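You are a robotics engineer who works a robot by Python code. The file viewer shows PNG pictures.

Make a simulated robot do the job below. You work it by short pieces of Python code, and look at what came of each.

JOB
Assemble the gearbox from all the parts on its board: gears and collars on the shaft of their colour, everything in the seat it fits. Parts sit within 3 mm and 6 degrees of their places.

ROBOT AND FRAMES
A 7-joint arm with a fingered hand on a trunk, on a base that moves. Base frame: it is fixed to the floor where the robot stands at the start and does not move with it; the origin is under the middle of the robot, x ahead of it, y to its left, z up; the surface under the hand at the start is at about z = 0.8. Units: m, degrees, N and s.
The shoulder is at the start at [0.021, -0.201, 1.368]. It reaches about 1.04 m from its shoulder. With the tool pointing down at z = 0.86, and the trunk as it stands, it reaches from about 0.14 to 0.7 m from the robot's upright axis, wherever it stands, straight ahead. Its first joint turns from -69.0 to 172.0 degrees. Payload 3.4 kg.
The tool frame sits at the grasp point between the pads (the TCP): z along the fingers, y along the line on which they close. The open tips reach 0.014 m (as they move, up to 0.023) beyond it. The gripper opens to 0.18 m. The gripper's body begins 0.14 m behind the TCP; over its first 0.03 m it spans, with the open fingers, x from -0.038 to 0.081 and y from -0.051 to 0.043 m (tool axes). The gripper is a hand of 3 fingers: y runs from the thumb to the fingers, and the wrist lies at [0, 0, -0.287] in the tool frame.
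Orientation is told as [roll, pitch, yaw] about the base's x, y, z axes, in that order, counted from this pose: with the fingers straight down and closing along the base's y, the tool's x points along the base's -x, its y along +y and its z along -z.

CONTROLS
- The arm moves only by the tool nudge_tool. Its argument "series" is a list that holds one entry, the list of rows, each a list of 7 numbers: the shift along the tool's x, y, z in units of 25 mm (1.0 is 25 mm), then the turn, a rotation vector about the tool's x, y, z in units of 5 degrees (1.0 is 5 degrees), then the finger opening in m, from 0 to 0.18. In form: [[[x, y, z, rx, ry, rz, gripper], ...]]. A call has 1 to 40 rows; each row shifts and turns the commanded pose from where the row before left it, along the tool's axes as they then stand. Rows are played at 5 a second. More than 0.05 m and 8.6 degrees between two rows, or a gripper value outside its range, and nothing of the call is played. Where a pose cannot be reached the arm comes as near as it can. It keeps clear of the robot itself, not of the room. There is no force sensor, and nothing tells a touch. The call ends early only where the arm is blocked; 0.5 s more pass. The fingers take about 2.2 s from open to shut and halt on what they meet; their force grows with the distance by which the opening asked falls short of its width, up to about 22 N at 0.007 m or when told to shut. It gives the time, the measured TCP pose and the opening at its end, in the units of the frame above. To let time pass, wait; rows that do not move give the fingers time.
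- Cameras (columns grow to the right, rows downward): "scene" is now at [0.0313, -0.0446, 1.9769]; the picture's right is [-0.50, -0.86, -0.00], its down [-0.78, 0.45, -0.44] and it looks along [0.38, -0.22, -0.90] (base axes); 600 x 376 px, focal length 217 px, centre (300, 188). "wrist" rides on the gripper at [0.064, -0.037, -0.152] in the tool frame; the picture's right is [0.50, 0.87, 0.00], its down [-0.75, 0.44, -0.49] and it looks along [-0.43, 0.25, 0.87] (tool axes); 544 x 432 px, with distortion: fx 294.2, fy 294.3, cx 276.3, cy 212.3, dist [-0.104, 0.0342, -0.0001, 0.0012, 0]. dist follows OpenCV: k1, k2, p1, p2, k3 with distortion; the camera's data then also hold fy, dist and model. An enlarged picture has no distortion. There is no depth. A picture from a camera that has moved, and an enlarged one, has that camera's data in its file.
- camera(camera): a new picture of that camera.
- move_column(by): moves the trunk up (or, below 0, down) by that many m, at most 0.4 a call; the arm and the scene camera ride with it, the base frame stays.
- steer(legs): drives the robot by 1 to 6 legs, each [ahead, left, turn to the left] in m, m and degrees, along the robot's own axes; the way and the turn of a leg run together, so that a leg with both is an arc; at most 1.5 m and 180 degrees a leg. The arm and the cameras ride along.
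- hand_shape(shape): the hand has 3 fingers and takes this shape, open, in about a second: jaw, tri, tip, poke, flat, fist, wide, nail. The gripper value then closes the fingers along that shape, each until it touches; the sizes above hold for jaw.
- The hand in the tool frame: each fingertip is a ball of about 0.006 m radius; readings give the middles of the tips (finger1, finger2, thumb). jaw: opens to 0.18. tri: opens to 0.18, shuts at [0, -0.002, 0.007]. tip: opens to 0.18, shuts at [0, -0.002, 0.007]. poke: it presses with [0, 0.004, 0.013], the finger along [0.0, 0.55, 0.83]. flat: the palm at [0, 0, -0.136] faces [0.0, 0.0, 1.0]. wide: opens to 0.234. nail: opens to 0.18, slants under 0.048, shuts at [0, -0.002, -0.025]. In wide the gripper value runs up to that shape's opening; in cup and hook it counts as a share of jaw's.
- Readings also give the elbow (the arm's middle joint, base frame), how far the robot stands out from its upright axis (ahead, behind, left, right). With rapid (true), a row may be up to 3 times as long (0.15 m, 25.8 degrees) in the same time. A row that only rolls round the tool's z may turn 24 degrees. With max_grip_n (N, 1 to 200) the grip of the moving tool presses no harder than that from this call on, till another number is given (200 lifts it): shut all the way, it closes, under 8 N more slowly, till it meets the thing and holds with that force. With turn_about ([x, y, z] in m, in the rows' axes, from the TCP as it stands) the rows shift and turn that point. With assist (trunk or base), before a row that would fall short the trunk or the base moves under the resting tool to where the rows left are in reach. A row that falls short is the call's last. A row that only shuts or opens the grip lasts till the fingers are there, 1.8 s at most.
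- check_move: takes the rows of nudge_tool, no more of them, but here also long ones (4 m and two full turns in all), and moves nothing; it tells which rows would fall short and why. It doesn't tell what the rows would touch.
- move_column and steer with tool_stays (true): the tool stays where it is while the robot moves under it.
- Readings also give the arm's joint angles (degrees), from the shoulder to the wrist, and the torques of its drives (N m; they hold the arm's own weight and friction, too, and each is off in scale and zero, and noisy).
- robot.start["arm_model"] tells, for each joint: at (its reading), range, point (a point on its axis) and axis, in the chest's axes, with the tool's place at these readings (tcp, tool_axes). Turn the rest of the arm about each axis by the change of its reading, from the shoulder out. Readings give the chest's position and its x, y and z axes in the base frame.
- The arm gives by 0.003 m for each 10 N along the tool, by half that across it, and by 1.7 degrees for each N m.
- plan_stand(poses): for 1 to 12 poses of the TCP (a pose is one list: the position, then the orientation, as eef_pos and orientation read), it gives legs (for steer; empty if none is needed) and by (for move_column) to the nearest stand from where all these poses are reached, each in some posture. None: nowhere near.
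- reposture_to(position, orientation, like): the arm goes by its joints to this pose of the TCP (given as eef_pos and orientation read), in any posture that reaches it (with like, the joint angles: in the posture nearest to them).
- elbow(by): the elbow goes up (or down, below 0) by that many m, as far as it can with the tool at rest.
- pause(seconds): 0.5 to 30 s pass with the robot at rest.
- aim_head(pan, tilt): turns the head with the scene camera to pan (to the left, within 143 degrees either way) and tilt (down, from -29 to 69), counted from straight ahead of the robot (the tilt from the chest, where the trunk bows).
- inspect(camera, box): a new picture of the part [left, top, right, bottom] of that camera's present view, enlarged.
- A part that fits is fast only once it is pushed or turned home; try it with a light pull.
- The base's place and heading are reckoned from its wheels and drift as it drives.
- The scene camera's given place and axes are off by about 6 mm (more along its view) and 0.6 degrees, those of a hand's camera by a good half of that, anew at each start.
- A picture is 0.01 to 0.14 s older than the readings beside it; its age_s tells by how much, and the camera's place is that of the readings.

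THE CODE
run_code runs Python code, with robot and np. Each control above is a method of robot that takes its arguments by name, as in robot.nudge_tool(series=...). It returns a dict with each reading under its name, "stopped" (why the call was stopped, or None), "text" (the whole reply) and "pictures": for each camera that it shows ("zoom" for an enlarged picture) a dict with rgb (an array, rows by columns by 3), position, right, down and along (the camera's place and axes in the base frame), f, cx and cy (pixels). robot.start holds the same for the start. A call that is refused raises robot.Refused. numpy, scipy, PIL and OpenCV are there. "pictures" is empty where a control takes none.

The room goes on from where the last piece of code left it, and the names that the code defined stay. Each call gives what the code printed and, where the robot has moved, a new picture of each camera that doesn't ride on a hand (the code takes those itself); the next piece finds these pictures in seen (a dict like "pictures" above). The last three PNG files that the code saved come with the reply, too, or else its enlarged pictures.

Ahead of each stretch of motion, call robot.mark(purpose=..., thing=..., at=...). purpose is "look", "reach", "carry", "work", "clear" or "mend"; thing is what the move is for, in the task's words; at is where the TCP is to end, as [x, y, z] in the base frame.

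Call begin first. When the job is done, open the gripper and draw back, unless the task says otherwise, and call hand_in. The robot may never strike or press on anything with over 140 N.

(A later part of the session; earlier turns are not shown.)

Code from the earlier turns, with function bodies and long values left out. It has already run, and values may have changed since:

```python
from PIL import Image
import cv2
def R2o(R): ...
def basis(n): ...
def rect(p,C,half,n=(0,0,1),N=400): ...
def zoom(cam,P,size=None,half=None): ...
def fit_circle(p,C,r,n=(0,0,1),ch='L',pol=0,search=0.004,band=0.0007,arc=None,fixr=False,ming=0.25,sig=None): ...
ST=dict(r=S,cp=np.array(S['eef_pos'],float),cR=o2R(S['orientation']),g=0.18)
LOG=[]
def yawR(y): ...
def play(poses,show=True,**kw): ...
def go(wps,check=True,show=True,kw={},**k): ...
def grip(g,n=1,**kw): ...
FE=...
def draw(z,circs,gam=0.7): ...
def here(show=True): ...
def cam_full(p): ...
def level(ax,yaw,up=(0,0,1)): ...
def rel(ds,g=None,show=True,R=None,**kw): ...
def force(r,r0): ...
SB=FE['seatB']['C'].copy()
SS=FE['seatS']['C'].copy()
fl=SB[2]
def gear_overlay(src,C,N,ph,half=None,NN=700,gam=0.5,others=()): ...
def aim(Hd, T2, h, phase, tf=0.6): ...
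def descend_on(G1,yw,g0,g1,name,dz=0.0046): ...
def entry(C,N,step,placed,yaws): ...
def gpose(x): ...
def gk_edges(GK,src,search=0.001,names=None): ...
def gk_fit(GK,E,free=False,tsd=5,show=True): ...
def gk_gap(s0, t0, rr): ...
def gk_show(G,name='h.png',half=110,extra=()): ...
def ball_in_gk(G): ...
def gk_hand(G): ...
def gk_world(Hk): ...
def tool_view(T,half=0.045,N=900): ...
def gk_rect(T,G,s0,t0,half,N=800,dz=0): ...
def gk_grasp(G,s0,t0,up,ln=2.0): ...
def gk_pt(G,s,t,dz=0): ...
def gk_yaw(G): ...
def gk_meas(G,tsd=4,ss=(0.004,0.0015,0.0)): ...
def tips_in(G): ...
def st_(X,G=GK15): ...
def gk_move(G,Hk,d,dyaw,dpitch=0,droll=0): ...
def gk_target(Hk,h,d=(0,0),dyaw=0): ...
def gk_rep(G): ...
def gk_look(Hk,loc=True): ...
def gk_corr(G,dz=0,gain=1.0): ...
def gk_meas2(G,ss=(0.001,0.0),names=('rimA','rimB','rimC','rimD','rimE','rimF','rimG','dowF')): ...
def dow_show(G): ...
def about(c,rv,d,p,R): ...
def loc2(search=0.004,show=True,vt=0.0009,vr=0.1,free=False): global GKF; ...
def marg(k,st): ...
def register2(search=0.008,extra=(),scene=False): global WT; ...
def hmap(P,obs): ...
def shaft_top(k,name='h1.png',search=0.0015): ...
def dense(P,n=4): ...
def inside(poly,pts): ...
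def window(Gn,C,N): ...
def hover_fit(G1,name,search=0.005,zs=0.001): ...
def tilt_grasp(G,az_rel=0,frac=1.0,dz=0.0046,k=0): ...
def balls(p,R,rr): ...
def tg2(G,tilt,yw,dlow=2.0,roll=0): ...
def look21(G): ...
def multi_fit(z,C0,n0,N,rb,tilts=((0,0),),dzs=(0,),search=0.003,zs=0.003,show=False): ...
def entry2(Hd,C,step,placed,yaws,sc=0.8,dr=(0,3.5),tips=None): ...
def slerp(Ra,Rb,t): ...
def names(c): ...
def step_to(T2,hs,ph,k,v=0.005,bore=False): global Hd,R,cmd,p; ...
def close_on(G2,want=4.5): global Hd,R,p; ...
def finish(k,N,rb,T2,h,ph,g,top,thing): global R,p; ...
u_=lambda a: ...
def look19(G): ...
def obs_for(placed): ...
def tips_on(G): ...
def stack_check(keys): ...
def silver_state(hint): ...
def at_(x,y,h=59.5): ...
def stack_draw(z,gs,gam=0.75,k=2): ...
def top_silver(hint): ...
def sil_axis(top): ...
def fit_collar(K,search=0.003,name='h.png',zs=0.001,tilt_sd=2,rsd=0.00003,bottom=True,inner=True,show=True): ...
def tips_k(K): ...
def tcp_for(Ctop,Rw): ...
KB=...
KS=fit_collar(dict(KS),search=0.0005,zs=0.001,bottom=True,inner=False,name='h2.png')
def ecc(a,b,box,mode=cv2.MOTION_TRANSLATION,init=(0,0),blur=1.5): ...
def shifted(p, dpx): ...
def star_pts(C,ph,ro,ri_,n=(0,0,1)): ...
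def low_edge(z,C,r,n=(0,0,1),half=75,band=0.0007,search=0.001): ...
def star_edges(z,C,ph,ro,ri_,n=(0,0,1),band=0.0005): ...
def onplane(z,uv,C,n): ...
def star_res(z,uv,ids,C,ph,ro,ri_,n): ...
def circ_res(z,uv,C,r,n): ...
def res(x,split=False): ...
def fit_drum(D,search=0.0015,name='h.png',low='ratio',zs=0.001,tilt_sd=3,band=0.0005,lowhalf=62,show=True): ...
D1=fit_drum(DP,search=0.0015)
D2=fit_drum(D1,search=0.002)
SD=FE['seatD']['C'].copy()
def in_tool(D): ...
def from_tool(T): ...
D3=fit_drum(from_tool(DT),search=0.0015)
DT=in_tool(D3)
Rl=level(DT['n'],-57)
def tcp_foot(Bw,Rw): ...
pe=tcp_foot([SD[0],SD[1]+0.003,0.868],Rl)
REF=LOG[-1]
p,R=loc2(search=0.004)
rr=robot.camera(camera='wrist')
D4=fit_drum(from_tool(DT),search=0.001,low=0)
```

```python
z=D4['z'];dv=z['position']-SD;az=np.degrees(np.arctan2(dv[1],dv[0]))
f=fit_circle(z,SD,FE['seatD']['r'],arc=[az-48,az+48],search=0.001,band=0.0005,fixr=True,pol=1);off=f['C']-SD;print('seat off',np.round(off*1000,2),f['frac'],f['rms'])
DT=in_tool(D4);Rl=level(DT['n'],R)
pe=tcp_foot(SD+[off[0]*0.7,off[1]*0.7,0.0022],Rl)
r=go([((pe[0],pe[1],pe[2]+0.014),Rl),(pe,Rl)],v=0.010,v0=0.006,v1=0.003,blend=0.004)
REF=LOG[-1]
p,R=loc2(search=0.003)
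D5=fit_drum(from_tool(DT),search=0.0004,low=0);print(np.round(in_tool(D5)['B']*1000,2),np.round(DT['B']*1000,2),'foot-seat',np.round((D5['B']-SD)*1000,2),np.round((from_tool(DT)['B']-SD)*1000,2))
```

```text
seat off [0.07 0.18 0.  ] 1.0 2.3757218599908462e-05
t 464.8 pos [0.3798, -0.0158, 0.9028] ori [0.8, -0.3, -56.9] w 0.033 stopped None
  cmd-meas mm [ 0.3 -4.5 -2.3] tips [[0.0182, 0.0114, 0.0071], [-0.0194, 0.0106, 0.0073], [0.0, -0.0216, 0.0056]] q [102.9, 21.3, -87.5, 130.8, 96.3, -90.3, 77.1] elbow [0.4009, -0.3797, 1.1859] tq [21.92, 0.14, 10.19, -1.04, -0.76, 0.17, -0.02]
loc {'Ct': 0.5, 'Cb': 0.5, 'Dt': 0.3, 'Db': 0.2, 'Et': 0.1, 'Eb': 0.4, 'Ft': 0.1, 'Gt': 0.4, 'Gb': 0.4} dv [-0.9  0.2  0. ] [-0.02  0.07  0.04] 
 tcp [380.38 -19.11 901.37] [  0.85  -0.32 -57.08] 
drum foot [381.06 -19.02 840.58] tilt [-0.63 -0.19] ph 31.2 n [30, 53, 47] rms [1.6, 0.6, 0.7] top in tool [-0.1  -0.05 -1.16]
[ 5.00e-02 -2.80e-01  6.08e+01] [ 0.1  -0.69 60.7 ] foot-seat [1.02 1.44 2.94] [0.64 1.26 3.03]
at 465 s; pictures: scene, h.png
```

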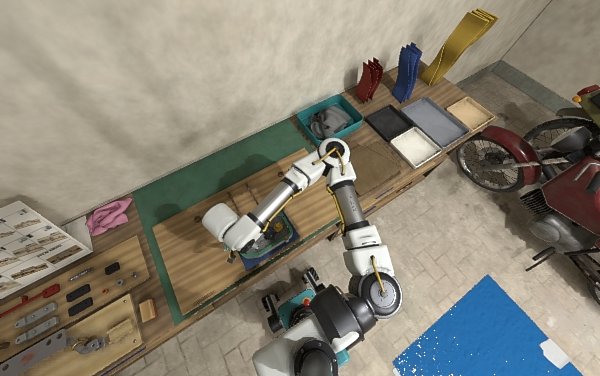

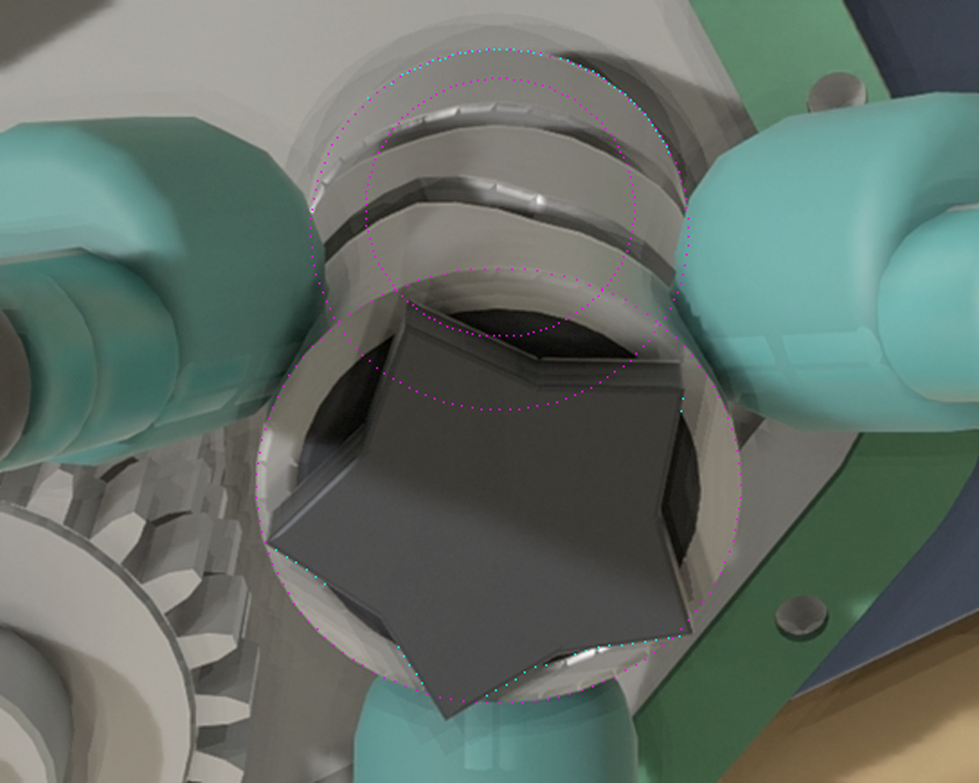

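```python
SDt=SD+[0.00005,0.00013,0]
DT=in_tool(D5);Rl=level(DT['n'],R)
pe=tcp_foot(SDt+[0,0,0.0013],Rl);print(np.round((pe-p)*1000,2))
r=play([(p+(pe-p)*0.7,Rl,0.0),(pe,Rl,0.0)])
print('F',force(LOG[-1],REF));REF=LOG[-1]
p,R=loc2(search=0.002)
D6=fit_drum(from_tool(DT),search=0.0004,low=0);print(np.round(in_tool(D6)['B']*1000,2),np.round(DT['B']*1000,2),'foot-seat',np.round((D6['B']-SDt)*1000,2),np.round((from_tool(DT)['B']-SDt)*1000,2))
```

```text
[-0.3  -1.1  -1.63]
t 465.7 pos [0.3788, -0.0169, 0.9004] ori [0.2, -0.1, -56.9] w 0.0331 stopped None
  cmd-meas mm [ 1.3 -3.3 -0.7] tips [[0.0184, 0.0095, 0.0073], [-0.0194, 0.0106, 0.0073], [0.0001, -0.0214, 0.007]] q [102.6, 21.5, -87.4, 130.5, 96.8, -90.3, 76.6] elbow [0.4001, -0.3822, 1.1848] tq [21.82, 1.19, 10.27, -0.67, -0.66, 0.1, -0.04]
F [ 0.3  0.5 -0.4]
loc {'Ct': 0.4, 'Cb': 0.5, 'Dt': 0.3, 'Db': 0.2, 'Et': 0.1, 'Eb': 0.3, 'Ft': 0.1, 'Gt': 0.4, 'Gb': 0.4} dv [-2.2 -1.2 -0. ] [-0.07  0.14  0.08] 
 tcp [379.88 -20.63 899.73] [ 1.700e-01  1.000e-02 -5.707e+01] 
drum foot [379.76 -20.64 838.9 ] tilt [ 0.07 -0.11] ph 31.4 n [29, 53, 43] rms [1.4, 0.5, 0.8] top in tool [-0.09 -0.1  -1.13]
[ 5.000e-02 -2.800e-01  6.083e+01] [ 5.00e-02 -2.80e-01  6.08e+01] foot-seat [-0.33 -0.31  1.26] [-0.33 -0.31  1.29]
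at 466 s; pictures: scene, h.png
```

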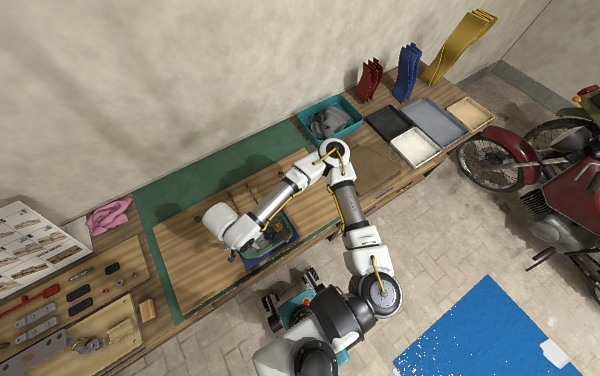

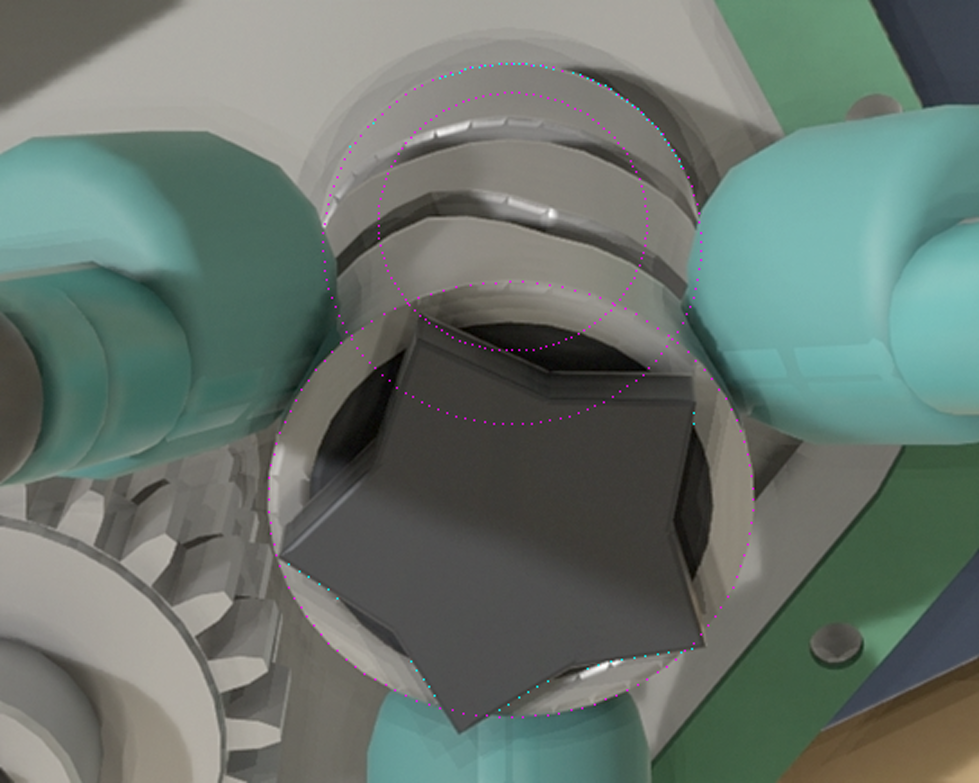

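```python
r=rel([[0.3,0.25,-1.2],[0.3,0.25,-2.6],[0.3,0.25,-4.0],[0.3,0.25,-5.3]])
cmd=(ST['cp'].copy(),ST['cR'].copy())
print('F',force(LOG[-1],REF))
p,R=loc2(search=0.002)
D7=fit_drum(from_tool(DT),search=0.0006,low=0);print(np.round(in_tool(D7)['B']*1000,2),np.round(DT['B']*1000,2),'foot-seat',np.round((D7['B']-SDt)*1000,2),'cmd-meas',np.round((cmd[0]-p)*1000,2))
```

```text
t 466.8 pos [0.3789, -0.0163, 0.896] ori [0.1, -0.1, -56.9] w 0.0338 stopped None
  cmd-meas mm [ 1.3 -4.1 -1.6] tips [[0.0184, 0.0095, 0.0073], [-0.0178, 0.0109, 0.0072], [0.0001, -0.0214, 0.007]] q [102.2, 21.4, -87.9, 130.4, 96.1, -90.1, 76.6] elbow [0.4008, -0.3804, 1.1803] tq [22.24, 1.16, 10.19, -0.64, -0.71, 0.17, -0.02]
F [-0.1 -0.2 -0.2]
loc {'Ct': 0.4, 'Cb': 0.4, 'Dt': 0.2, 'Db': 0.2, 'Et': 0.2, 'Eb': 0.2, 'Gt': 0.4, 'Gb': 0.2} dv [-2.3 -1.1  1.1] [ 0.04 -0.02 -0.  ] 
 tcp [380.07 -19.97 894.59] [ 1.500e-01  1.000e-02 -5.701e+01] 
drum foot [379.89 -20.11 833.96] tilt [-0.31  0.07] ph 31.8 n [30, 56, 49] rms [2.0, 0.5, 0.8] top in tool [ 0.23 -0.46 -1.33]
[-2.000e-02 -3.800e-01  6.063e+01] [ 5.00e-02 -2.80e-01  6.08e+01] foot-seat [-0.2   0.22 -3.68] cmd-meas [ 0.1  -0.41 -0.16]
at 467 s; pictures: scene, h.png
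```

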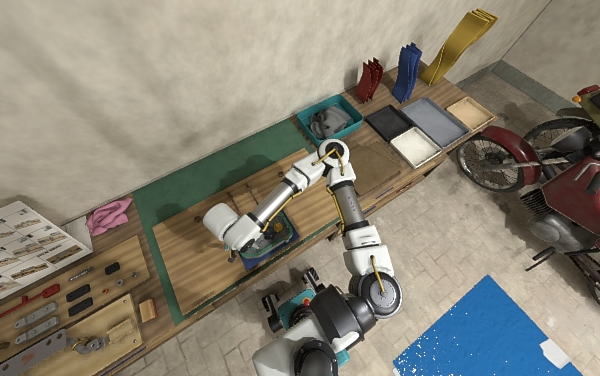

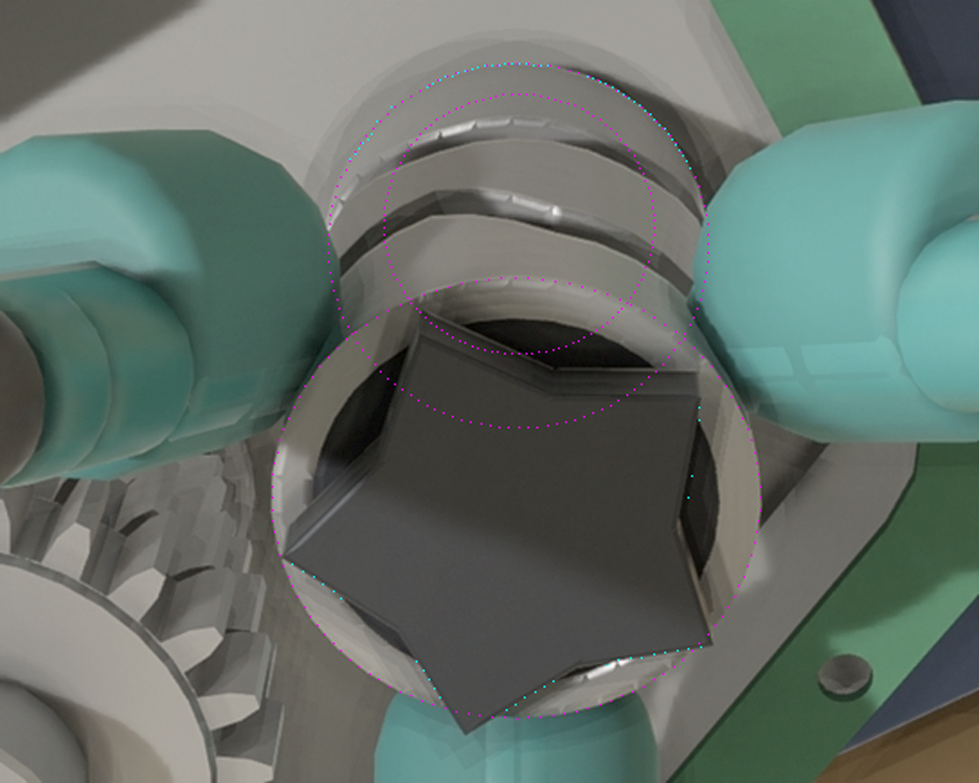

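```python
robot.mark(purpose='work',thing='shift drum',at=[float(p[0]),float(p[1]),float(p[2]-0.0045)])
r=rel([[0.1,-0.1,-1.8],[0.1,-0.1,-3.6],[0.1,-0.1,-5.2],[0.1,-0.1,-6.6]])
cmd=(ST['cp'].copy(),ST['cR'].copy())
print('F',force(LOG[-1],REF))
p,R=loc2(search=0.002)
D8=fit_drum(from_tool(DT),search=0.0006,low=0,zs=0.003);print(np.round(in_tool(D8)['B']*1000,2),np.round(DT['B']*1000,2),'foot-seat',np.round((D8['B']-SDt)*1000,2),'cmd-meas',np.round((cmd[0]-p)*1000,2))
```

```text
t 468.0 pos [0.3794, -0.0162, 0.892] ori [0.3, -0.1, -56.9] w 0.0339 stopped None
  cmd-meas mm [ 0.8 -3.9 -4. ] tips [[0.0184, 0.0095, 0.0073], [-0.0178, 0.0109, 0.0072], [0.0, -0.0214, 0.0059]] q [101.7, 21.5, -88.4, 130.5, 95.3, -89.8, 76.6] elbow [0.3995, -0.3821, 1.1797] tq [19.72, 1.08, 7.81, -0.97, -0.51, -0.25, -0.1]
F [-1.4  0.8  6.7]
loc {'Ct': 0.4, 'Cb': 0.4, 'Dt': 0.3, 'Db': 0.2, 'Et': 0.2, 'Eb': 0.3, 'Gt': 0.3, 'Gb': 0.1} dv [-1.2 -0.3 -1.3] [-0.01  0.03  0.05] 
 tcp [380.33 -20.39 890.34] [  0.25  -0.   -57.04] 
drum foot [379.95 -20.67 830.72] tilt [-0.38  0.37] ph 31.6 n [35, 52, 56] rms [2.5, 0.5, 0.5] top in tool [ 0.54 -0.58 -2.34]
[-2.000e-02 -7.300e-01  5.961e+01] [ 5.00e-02 -2.80e-01  6.08e+01] foot-seat [-0.15 -0.34 -6.92] cmd-meas [-0.16  0.32 -2.35]
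at 468 s; pictures: scene, h.png
```

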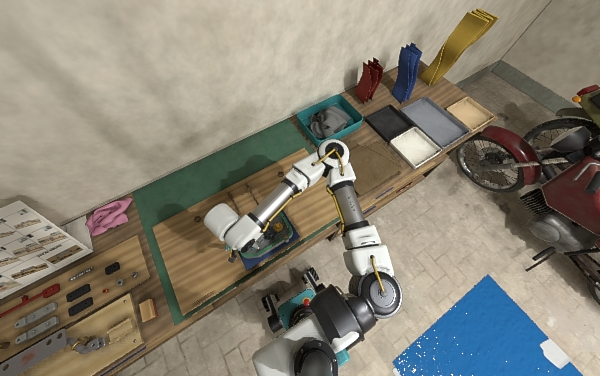

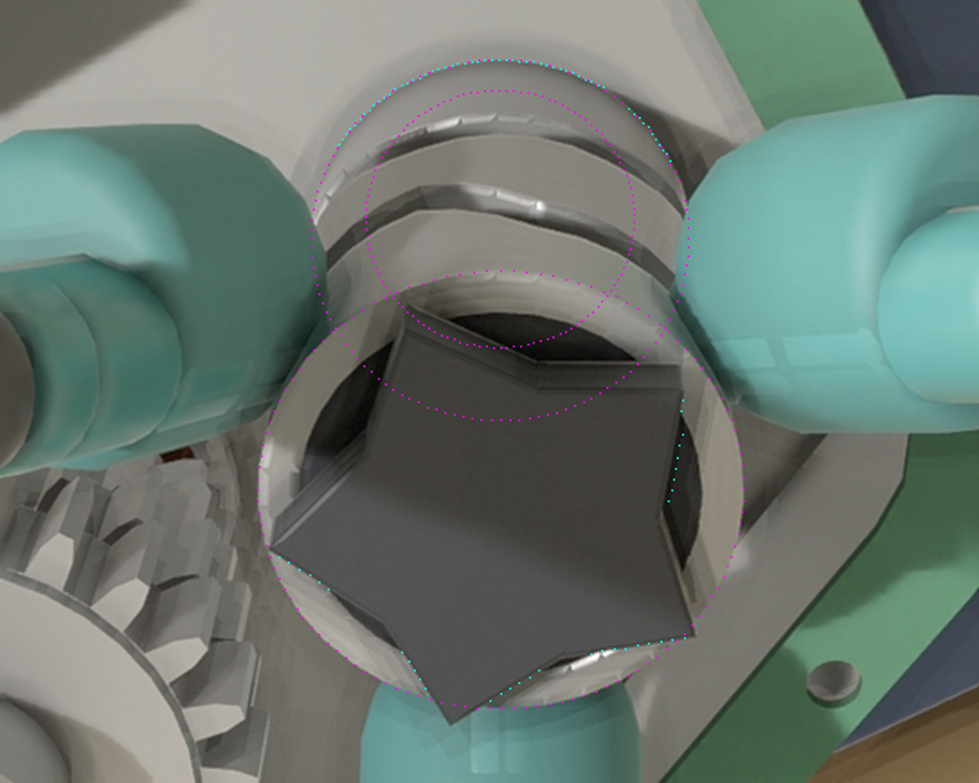

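```python
ST['cp'],ST['cR']=cmd[0].copy(),cmd[1].copy()
p0,R0c=ST['cp'].copy(),ST['cR'].copy()
robot.mark(purpose='clear',thing='shift drum',at=[float(p0[0]),float(p0[1]),0.975])
poses=[(p0+[0,0,0.0012],R0c,0.047),(p0+[0,0,0.0022],R0c,0.047),(p0+[0,0,0.003],R0c,0.047),(p0+[0,0,0.009],R0c,0.047),(p0+[0,0,0.021],R0c,0.048),(p0+[0,0,0.040],R0c,0.052),(p0+[0,0,0.062],R0c,0.064),(p0+[0,0,0.079],R0c,0.078),(p0+[0,0,0.087],R0c,0.09)]
r=play(poses)
p,R=loc2(search=0.003)
rr=robot.camera(camera='wrist');Image.fromarray(cv2.resize(rr['pictures']['wrist']['rgb'],None,fx=2,fy=2,interpolation=cv2.INTER_CUBIC)).save('c.png')
D9=fit_drum(D8,search=0.0008,low=0,zs=0.003);print('foot-seat',np.round((D9['B']-SDt)*1000,2))
```

```text
t 470.4 pos [0.3779, -0.0169, 0.9741] ori [0.1, -0.1, -56.9] w 0.0898 stopped None
  cmd-meas mm [ 2.3 -3.2  0.9] tips [[0.0441, 0.0265, 0.0073], [-0.0445, 0.0263, 0.0066], [0.0002, -0.0506, 0.0074]] q [108.9, 21.2, -80.6, 127.5, 107.1, -94.1, 75.3] elbow [0.3946, -0.3811, 1.2315] tq [21.64, 0.28, 9.13, -2.2, -0.38, 0.01, -0.1]
loc {'At': 0.7, 'Ab': 0.5, 'Bt': 0.5, 'Bb': 0.5, 'Ct': 0.2, 'Cb': 0.6, 'Et': 0.2, 'Eb': 0.2, 'Ft': 0.1, 'Fb': 0.2, 'Gt': 0.1, 'Gb': 0.1} dv [-3.  -1.   0.2] [-0.1   0.06 -0.12] 
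 tcp [379.66 -20.94 973.66] [ 1.2e-01 -2.0e-02 -5.7e+01] 
drum foot [379.83 -20.63 831.25] tilt [-0.22  0.34] ph 31.8 n [26, 80, 55] rms [2.4, 0.5, 0.7] top in tool [ 0.64  0.15 80.46]
foot-seat [-0.26 -0.3  -6.39]
at 470 s; pictures: scene, c.png, h.png
```

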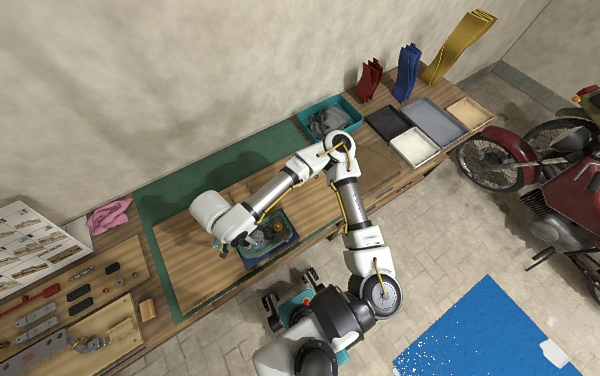

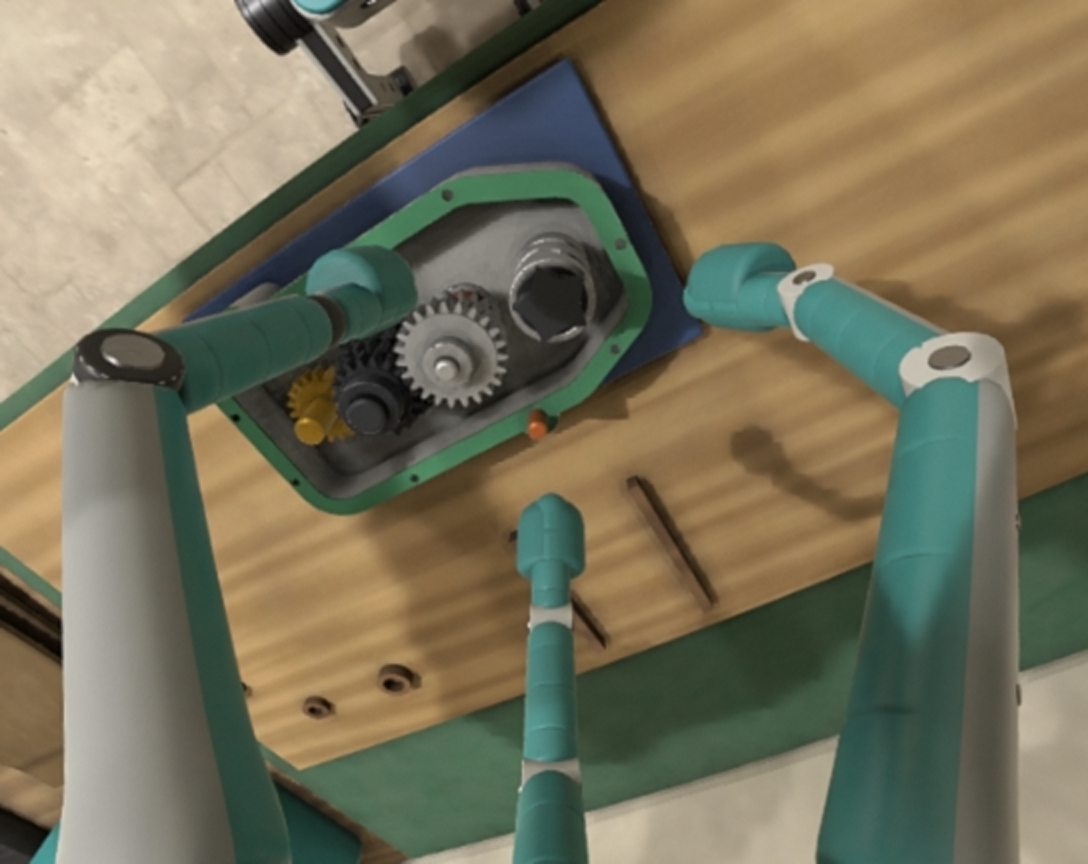

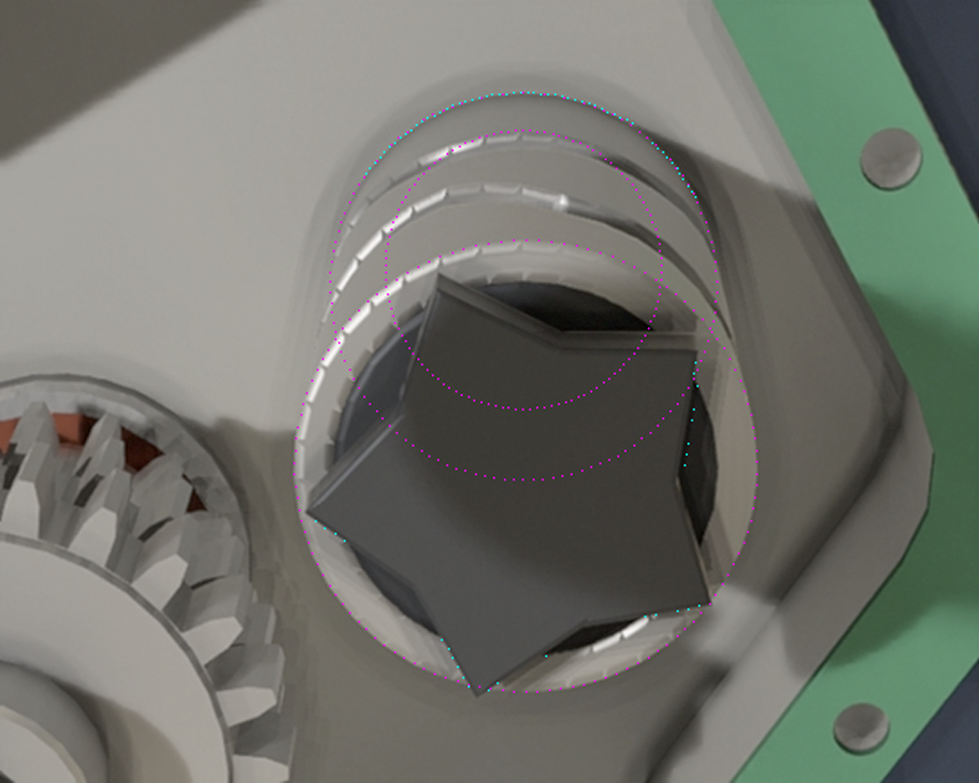

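```python
for k in ['s23','b19','g19']:
    try: stack_check([k])
    except Exception as e: print(k,'ERR',e)
KS=fit_collar(dict(KS),search=0.0005,zs=0.001,bottom=True,inner=False,name='h2.png');print('silver collar top',np.round((KS['C']-[SS[0],SS[1],fl])*1000,2))
KB=fit_collar(dict(KB),search=0.0005,zs=0.001,bottom=True,inner=False,name='h2.png');print('black collar top',np.round((KB['C']-[SB[0],SB[1],fl])*1000,2))
zz=zoom('wrist',np.array([0.385,-0.105,0.87]),size=0.075);Image.fromarray(cv2.resize(draw(cam_full(zz),[],gam=0.7),None,fx=2,fy=2,interpolation=cv2.INTER_CUBIC)).save('a.png')
zz=zoom('scene',np.array([0.385,-0.095,0.86]),size=0.075);Image.fromarray(cv2.resize(draw(cam_full(zz),[],gam=0.8),None,fx=2,fy=2,interpolation=cv2.INTER_CUBIC)).save('b.png')
zz=robot.inspect(camera='scene',box=[110,110,400,330])['pictures']['zoom'];Image.fromarray(cv2.resize(zz['rgb'],None,fx=2,fy=2,interpolation=cv2.INTER_CUBIC)).save('c.png')
```

```text
s23 off [-0.48  0.27 -0.15] tilt [0.18 0.1 ] phase 15.36 inl 0.98
b19 off [-0.52  0.29 -0.04] tilt [0.31 0.01] phase 16.1 inl 0.71
g19 off [-0.24 -0.19 -0.07] tilt [-0.08  0.21] phase 9.09 inl 0.5
collar [382.93 -72.13 899.35] tilt [ 0.62 -0.53] r [10.52 10.37] e 0.076 [101, 49]
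silver collar top [ 0.38 -0.79 61.72]
collar [ 384.63 -114.15  900.26] tilt [ 0.8  -0.15] r [14.01 13.91] e 0.074 [92, 39]
black collar top [-0.   -0.9  62.62]
at 470 s; pictures: a.png, b.png, c.png
```

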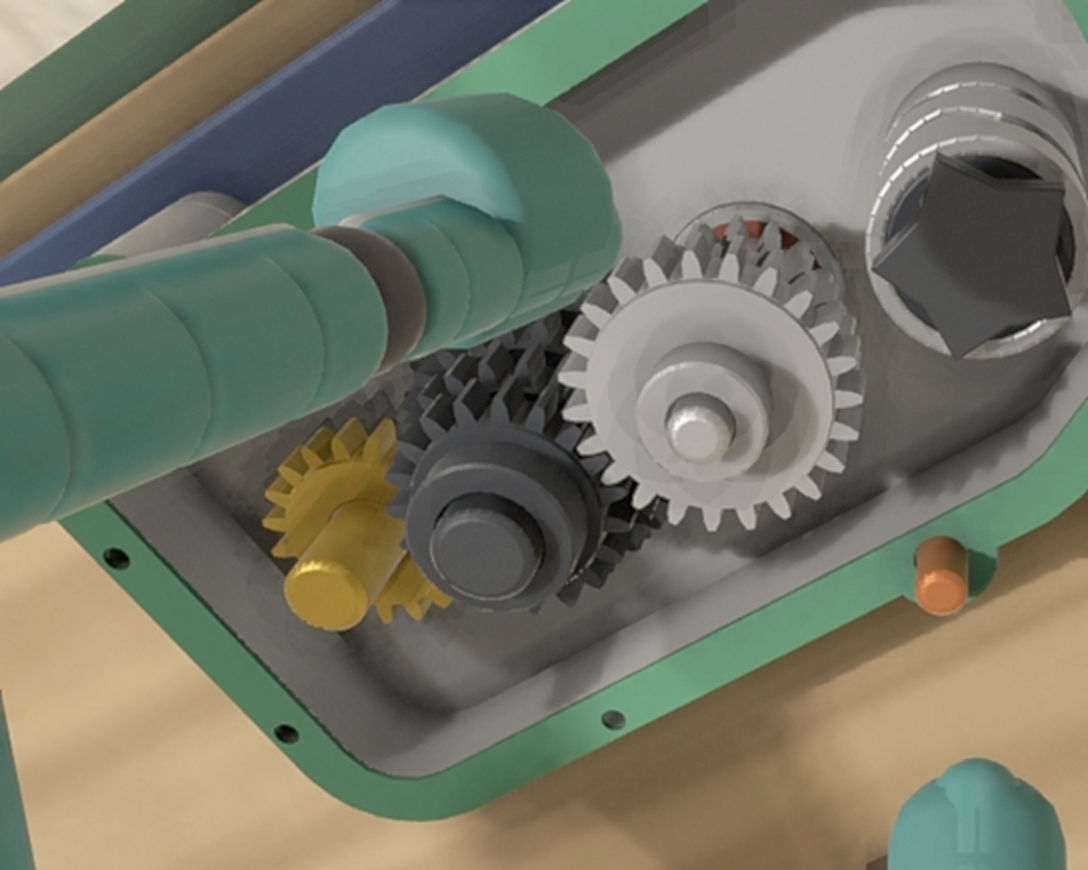

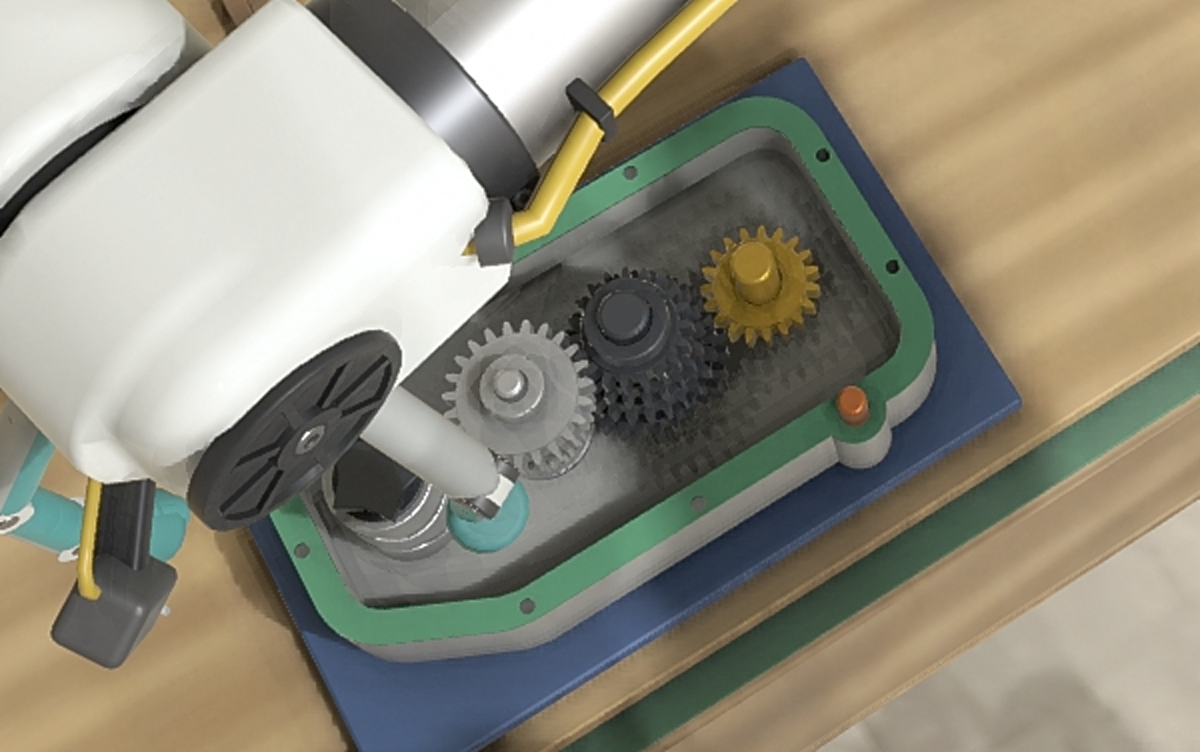

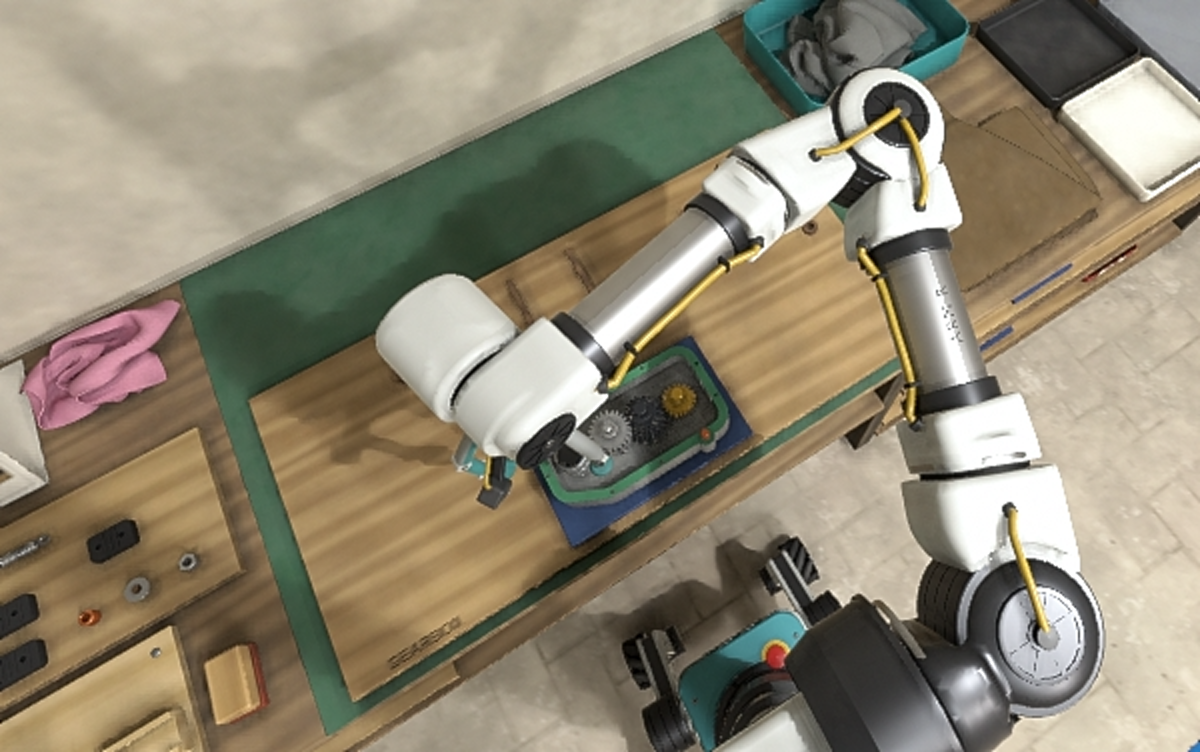

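```python
robot.mark(purpose='clear',thing='gearbox',at=[0.36,0.09,1.06])
r=go([((0.378,-0.012,1.02),yawR(-57),0.11),((0.36,0.09,1.06),yawR(-57),0.13)],v=0.04,blend=0.03)
zz=zoom('scene',np.array([0.385,-0.095,0.86]),size=0.078);Image.fromarray(cv2.resize(draw(cam_full(zz),[],gam=0.8),None,fx=2,fy=2,interpolation=cv2.INTER_CUBIC)).save('a.png')
zz=robot.inspect(camera='scene',box=[130,115,380,320])['pictures']['zoom'];Image.fromarray(cv2.resize(zz['rgb'],None,fx=2,fy=2,interpolation=cv2.INTER_CUBIC)).save('b.png')
rr=robot.camera(camera='wrist');Image.fromarray(cv2.resize(rr['pictures']['wrist']['rgb'],None,fx=2,fy=2,interpolation=cv2.INTER_CUBIC)).save('c.png')
```

```text
t 472.2 pos [0.3602, 0.0939, 1.063] ori [0.1, -0.1, -57.2] w 0.1316 stopped None
  cmd-meas mm [-0.2 -3.9 -3. ] tips [[0.0615, 0.0353, 0.0083], [-0.0625, 0.0358, 0.0088], [-0.0006, -0.0707, 0.0077]] q [116.9, 3.8, -74.7, 109.9, 114.5, -98.1, 78.0] elbow [0.3871, -0.2643, 1.2873] tq [20.16, 3.13, 9.57, -2.98, -0.54, 0.17, -0.09]
at 472 s; pictures: scene, a.png, b.png, c.png
```

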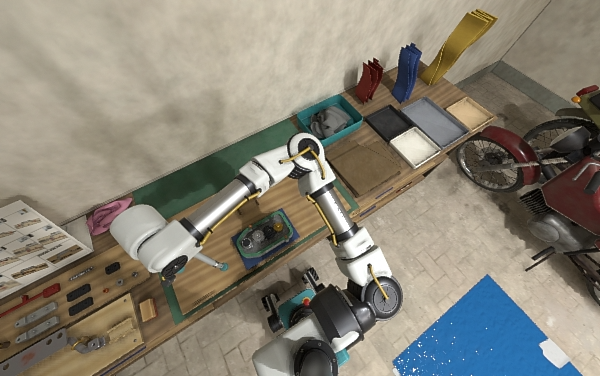

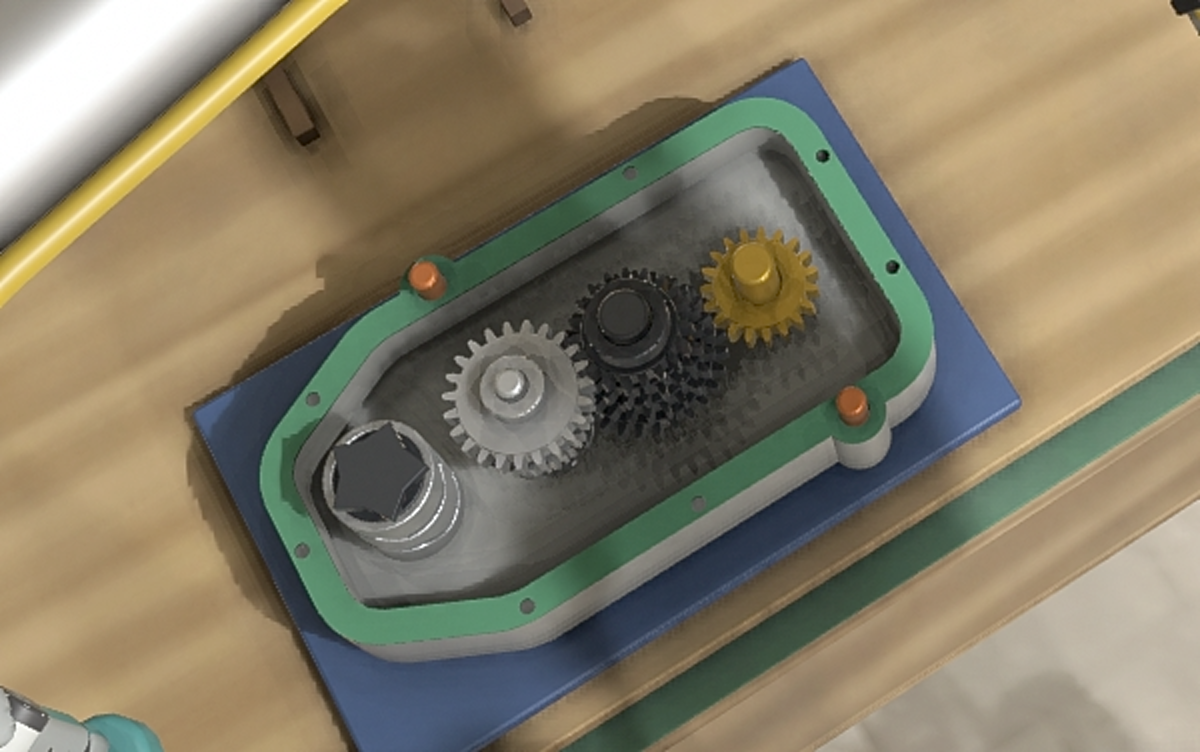

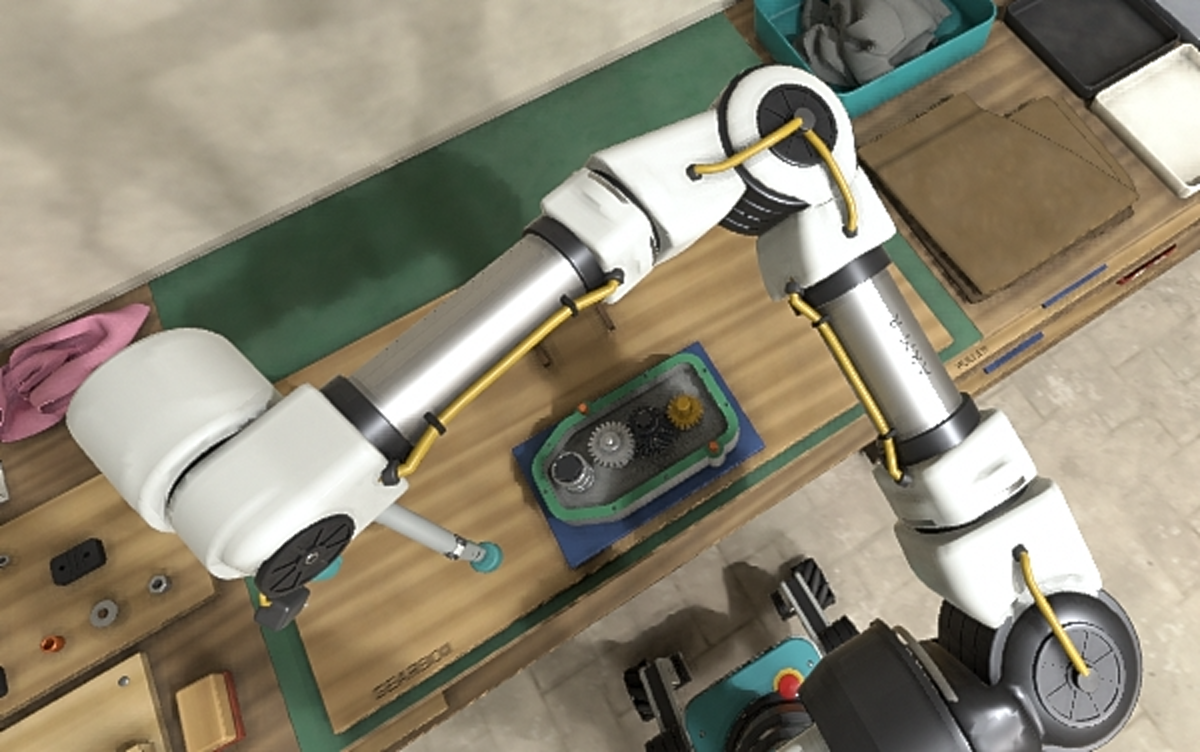

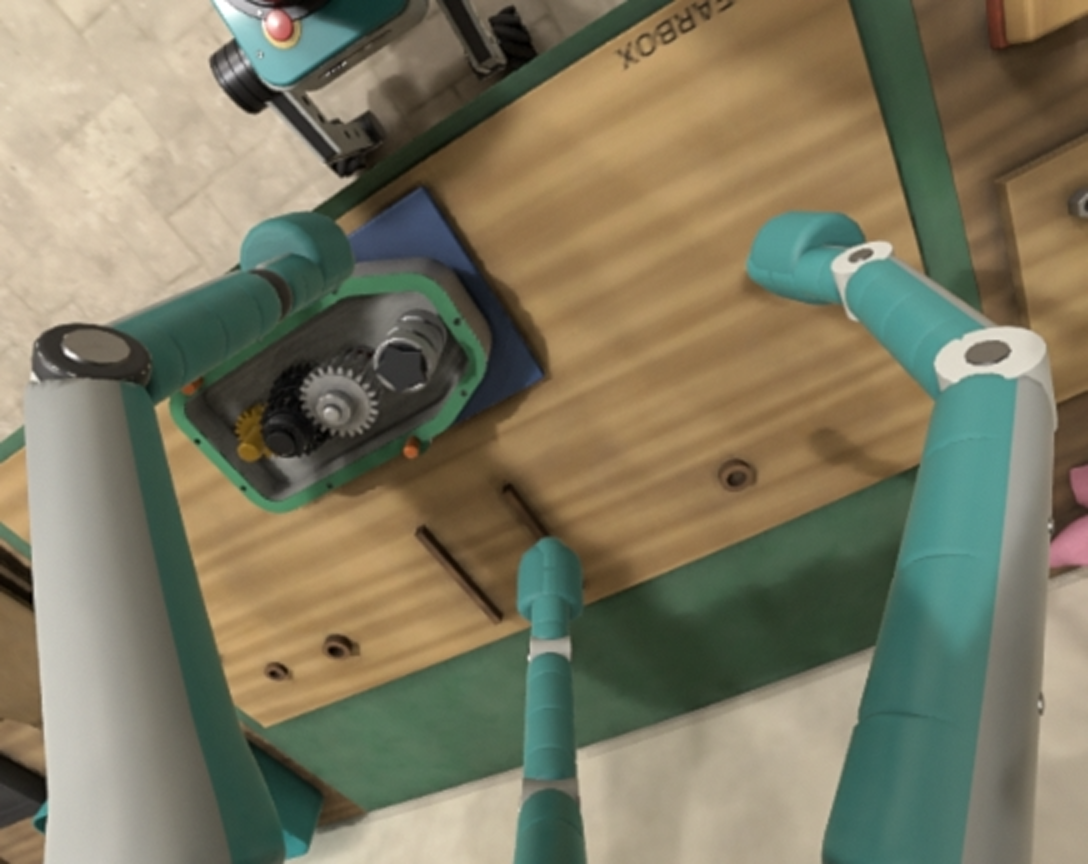

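```python
s0=robot.start['pictures']['scene'];s1=robot.camera(camera='scene')['pictures']['scene']
C_=np.array([0.55,-0.05,0.812])
a=rect(s0,C_,0.75,N=750);b=rect(s1,C_,0.75,N=750)
Image.fromarray(np.vstack([a[200:560],b[200:560]])).resize((1350,1296),Image.BICUBIC).save('a.png')
```

```text
at 472 s; pictures: a.png
```

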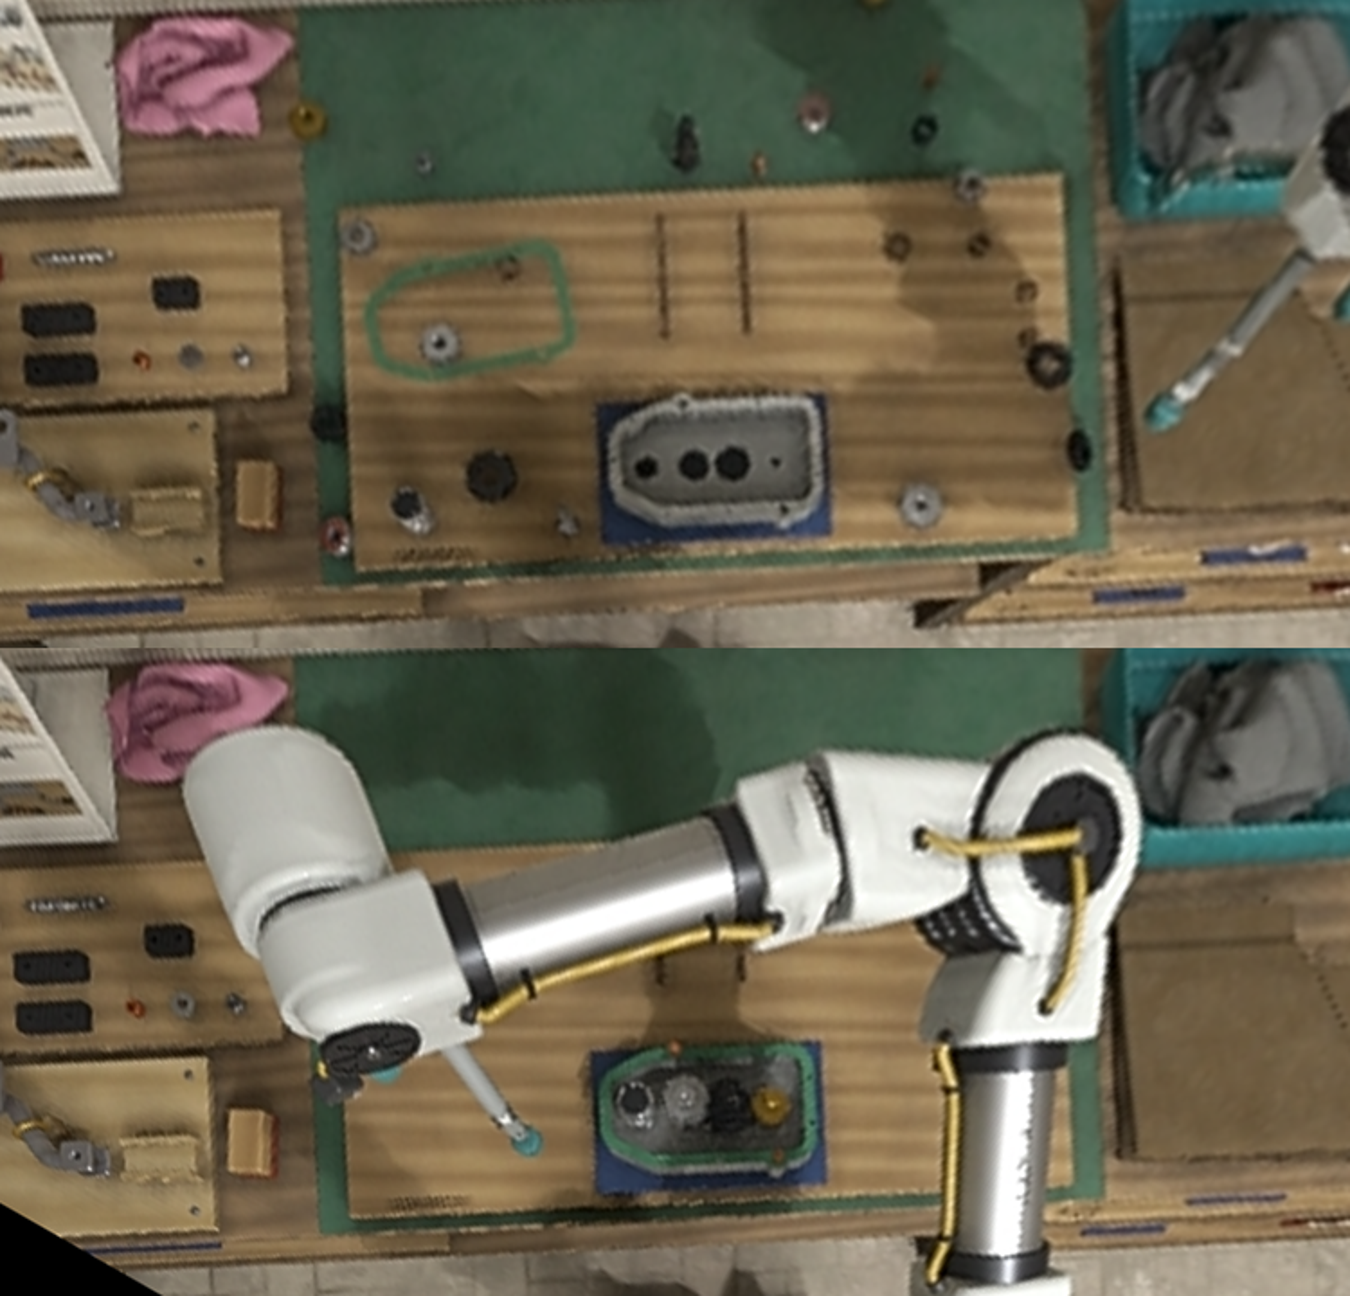

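Request:
hand_in()

```text
Handed in.
```

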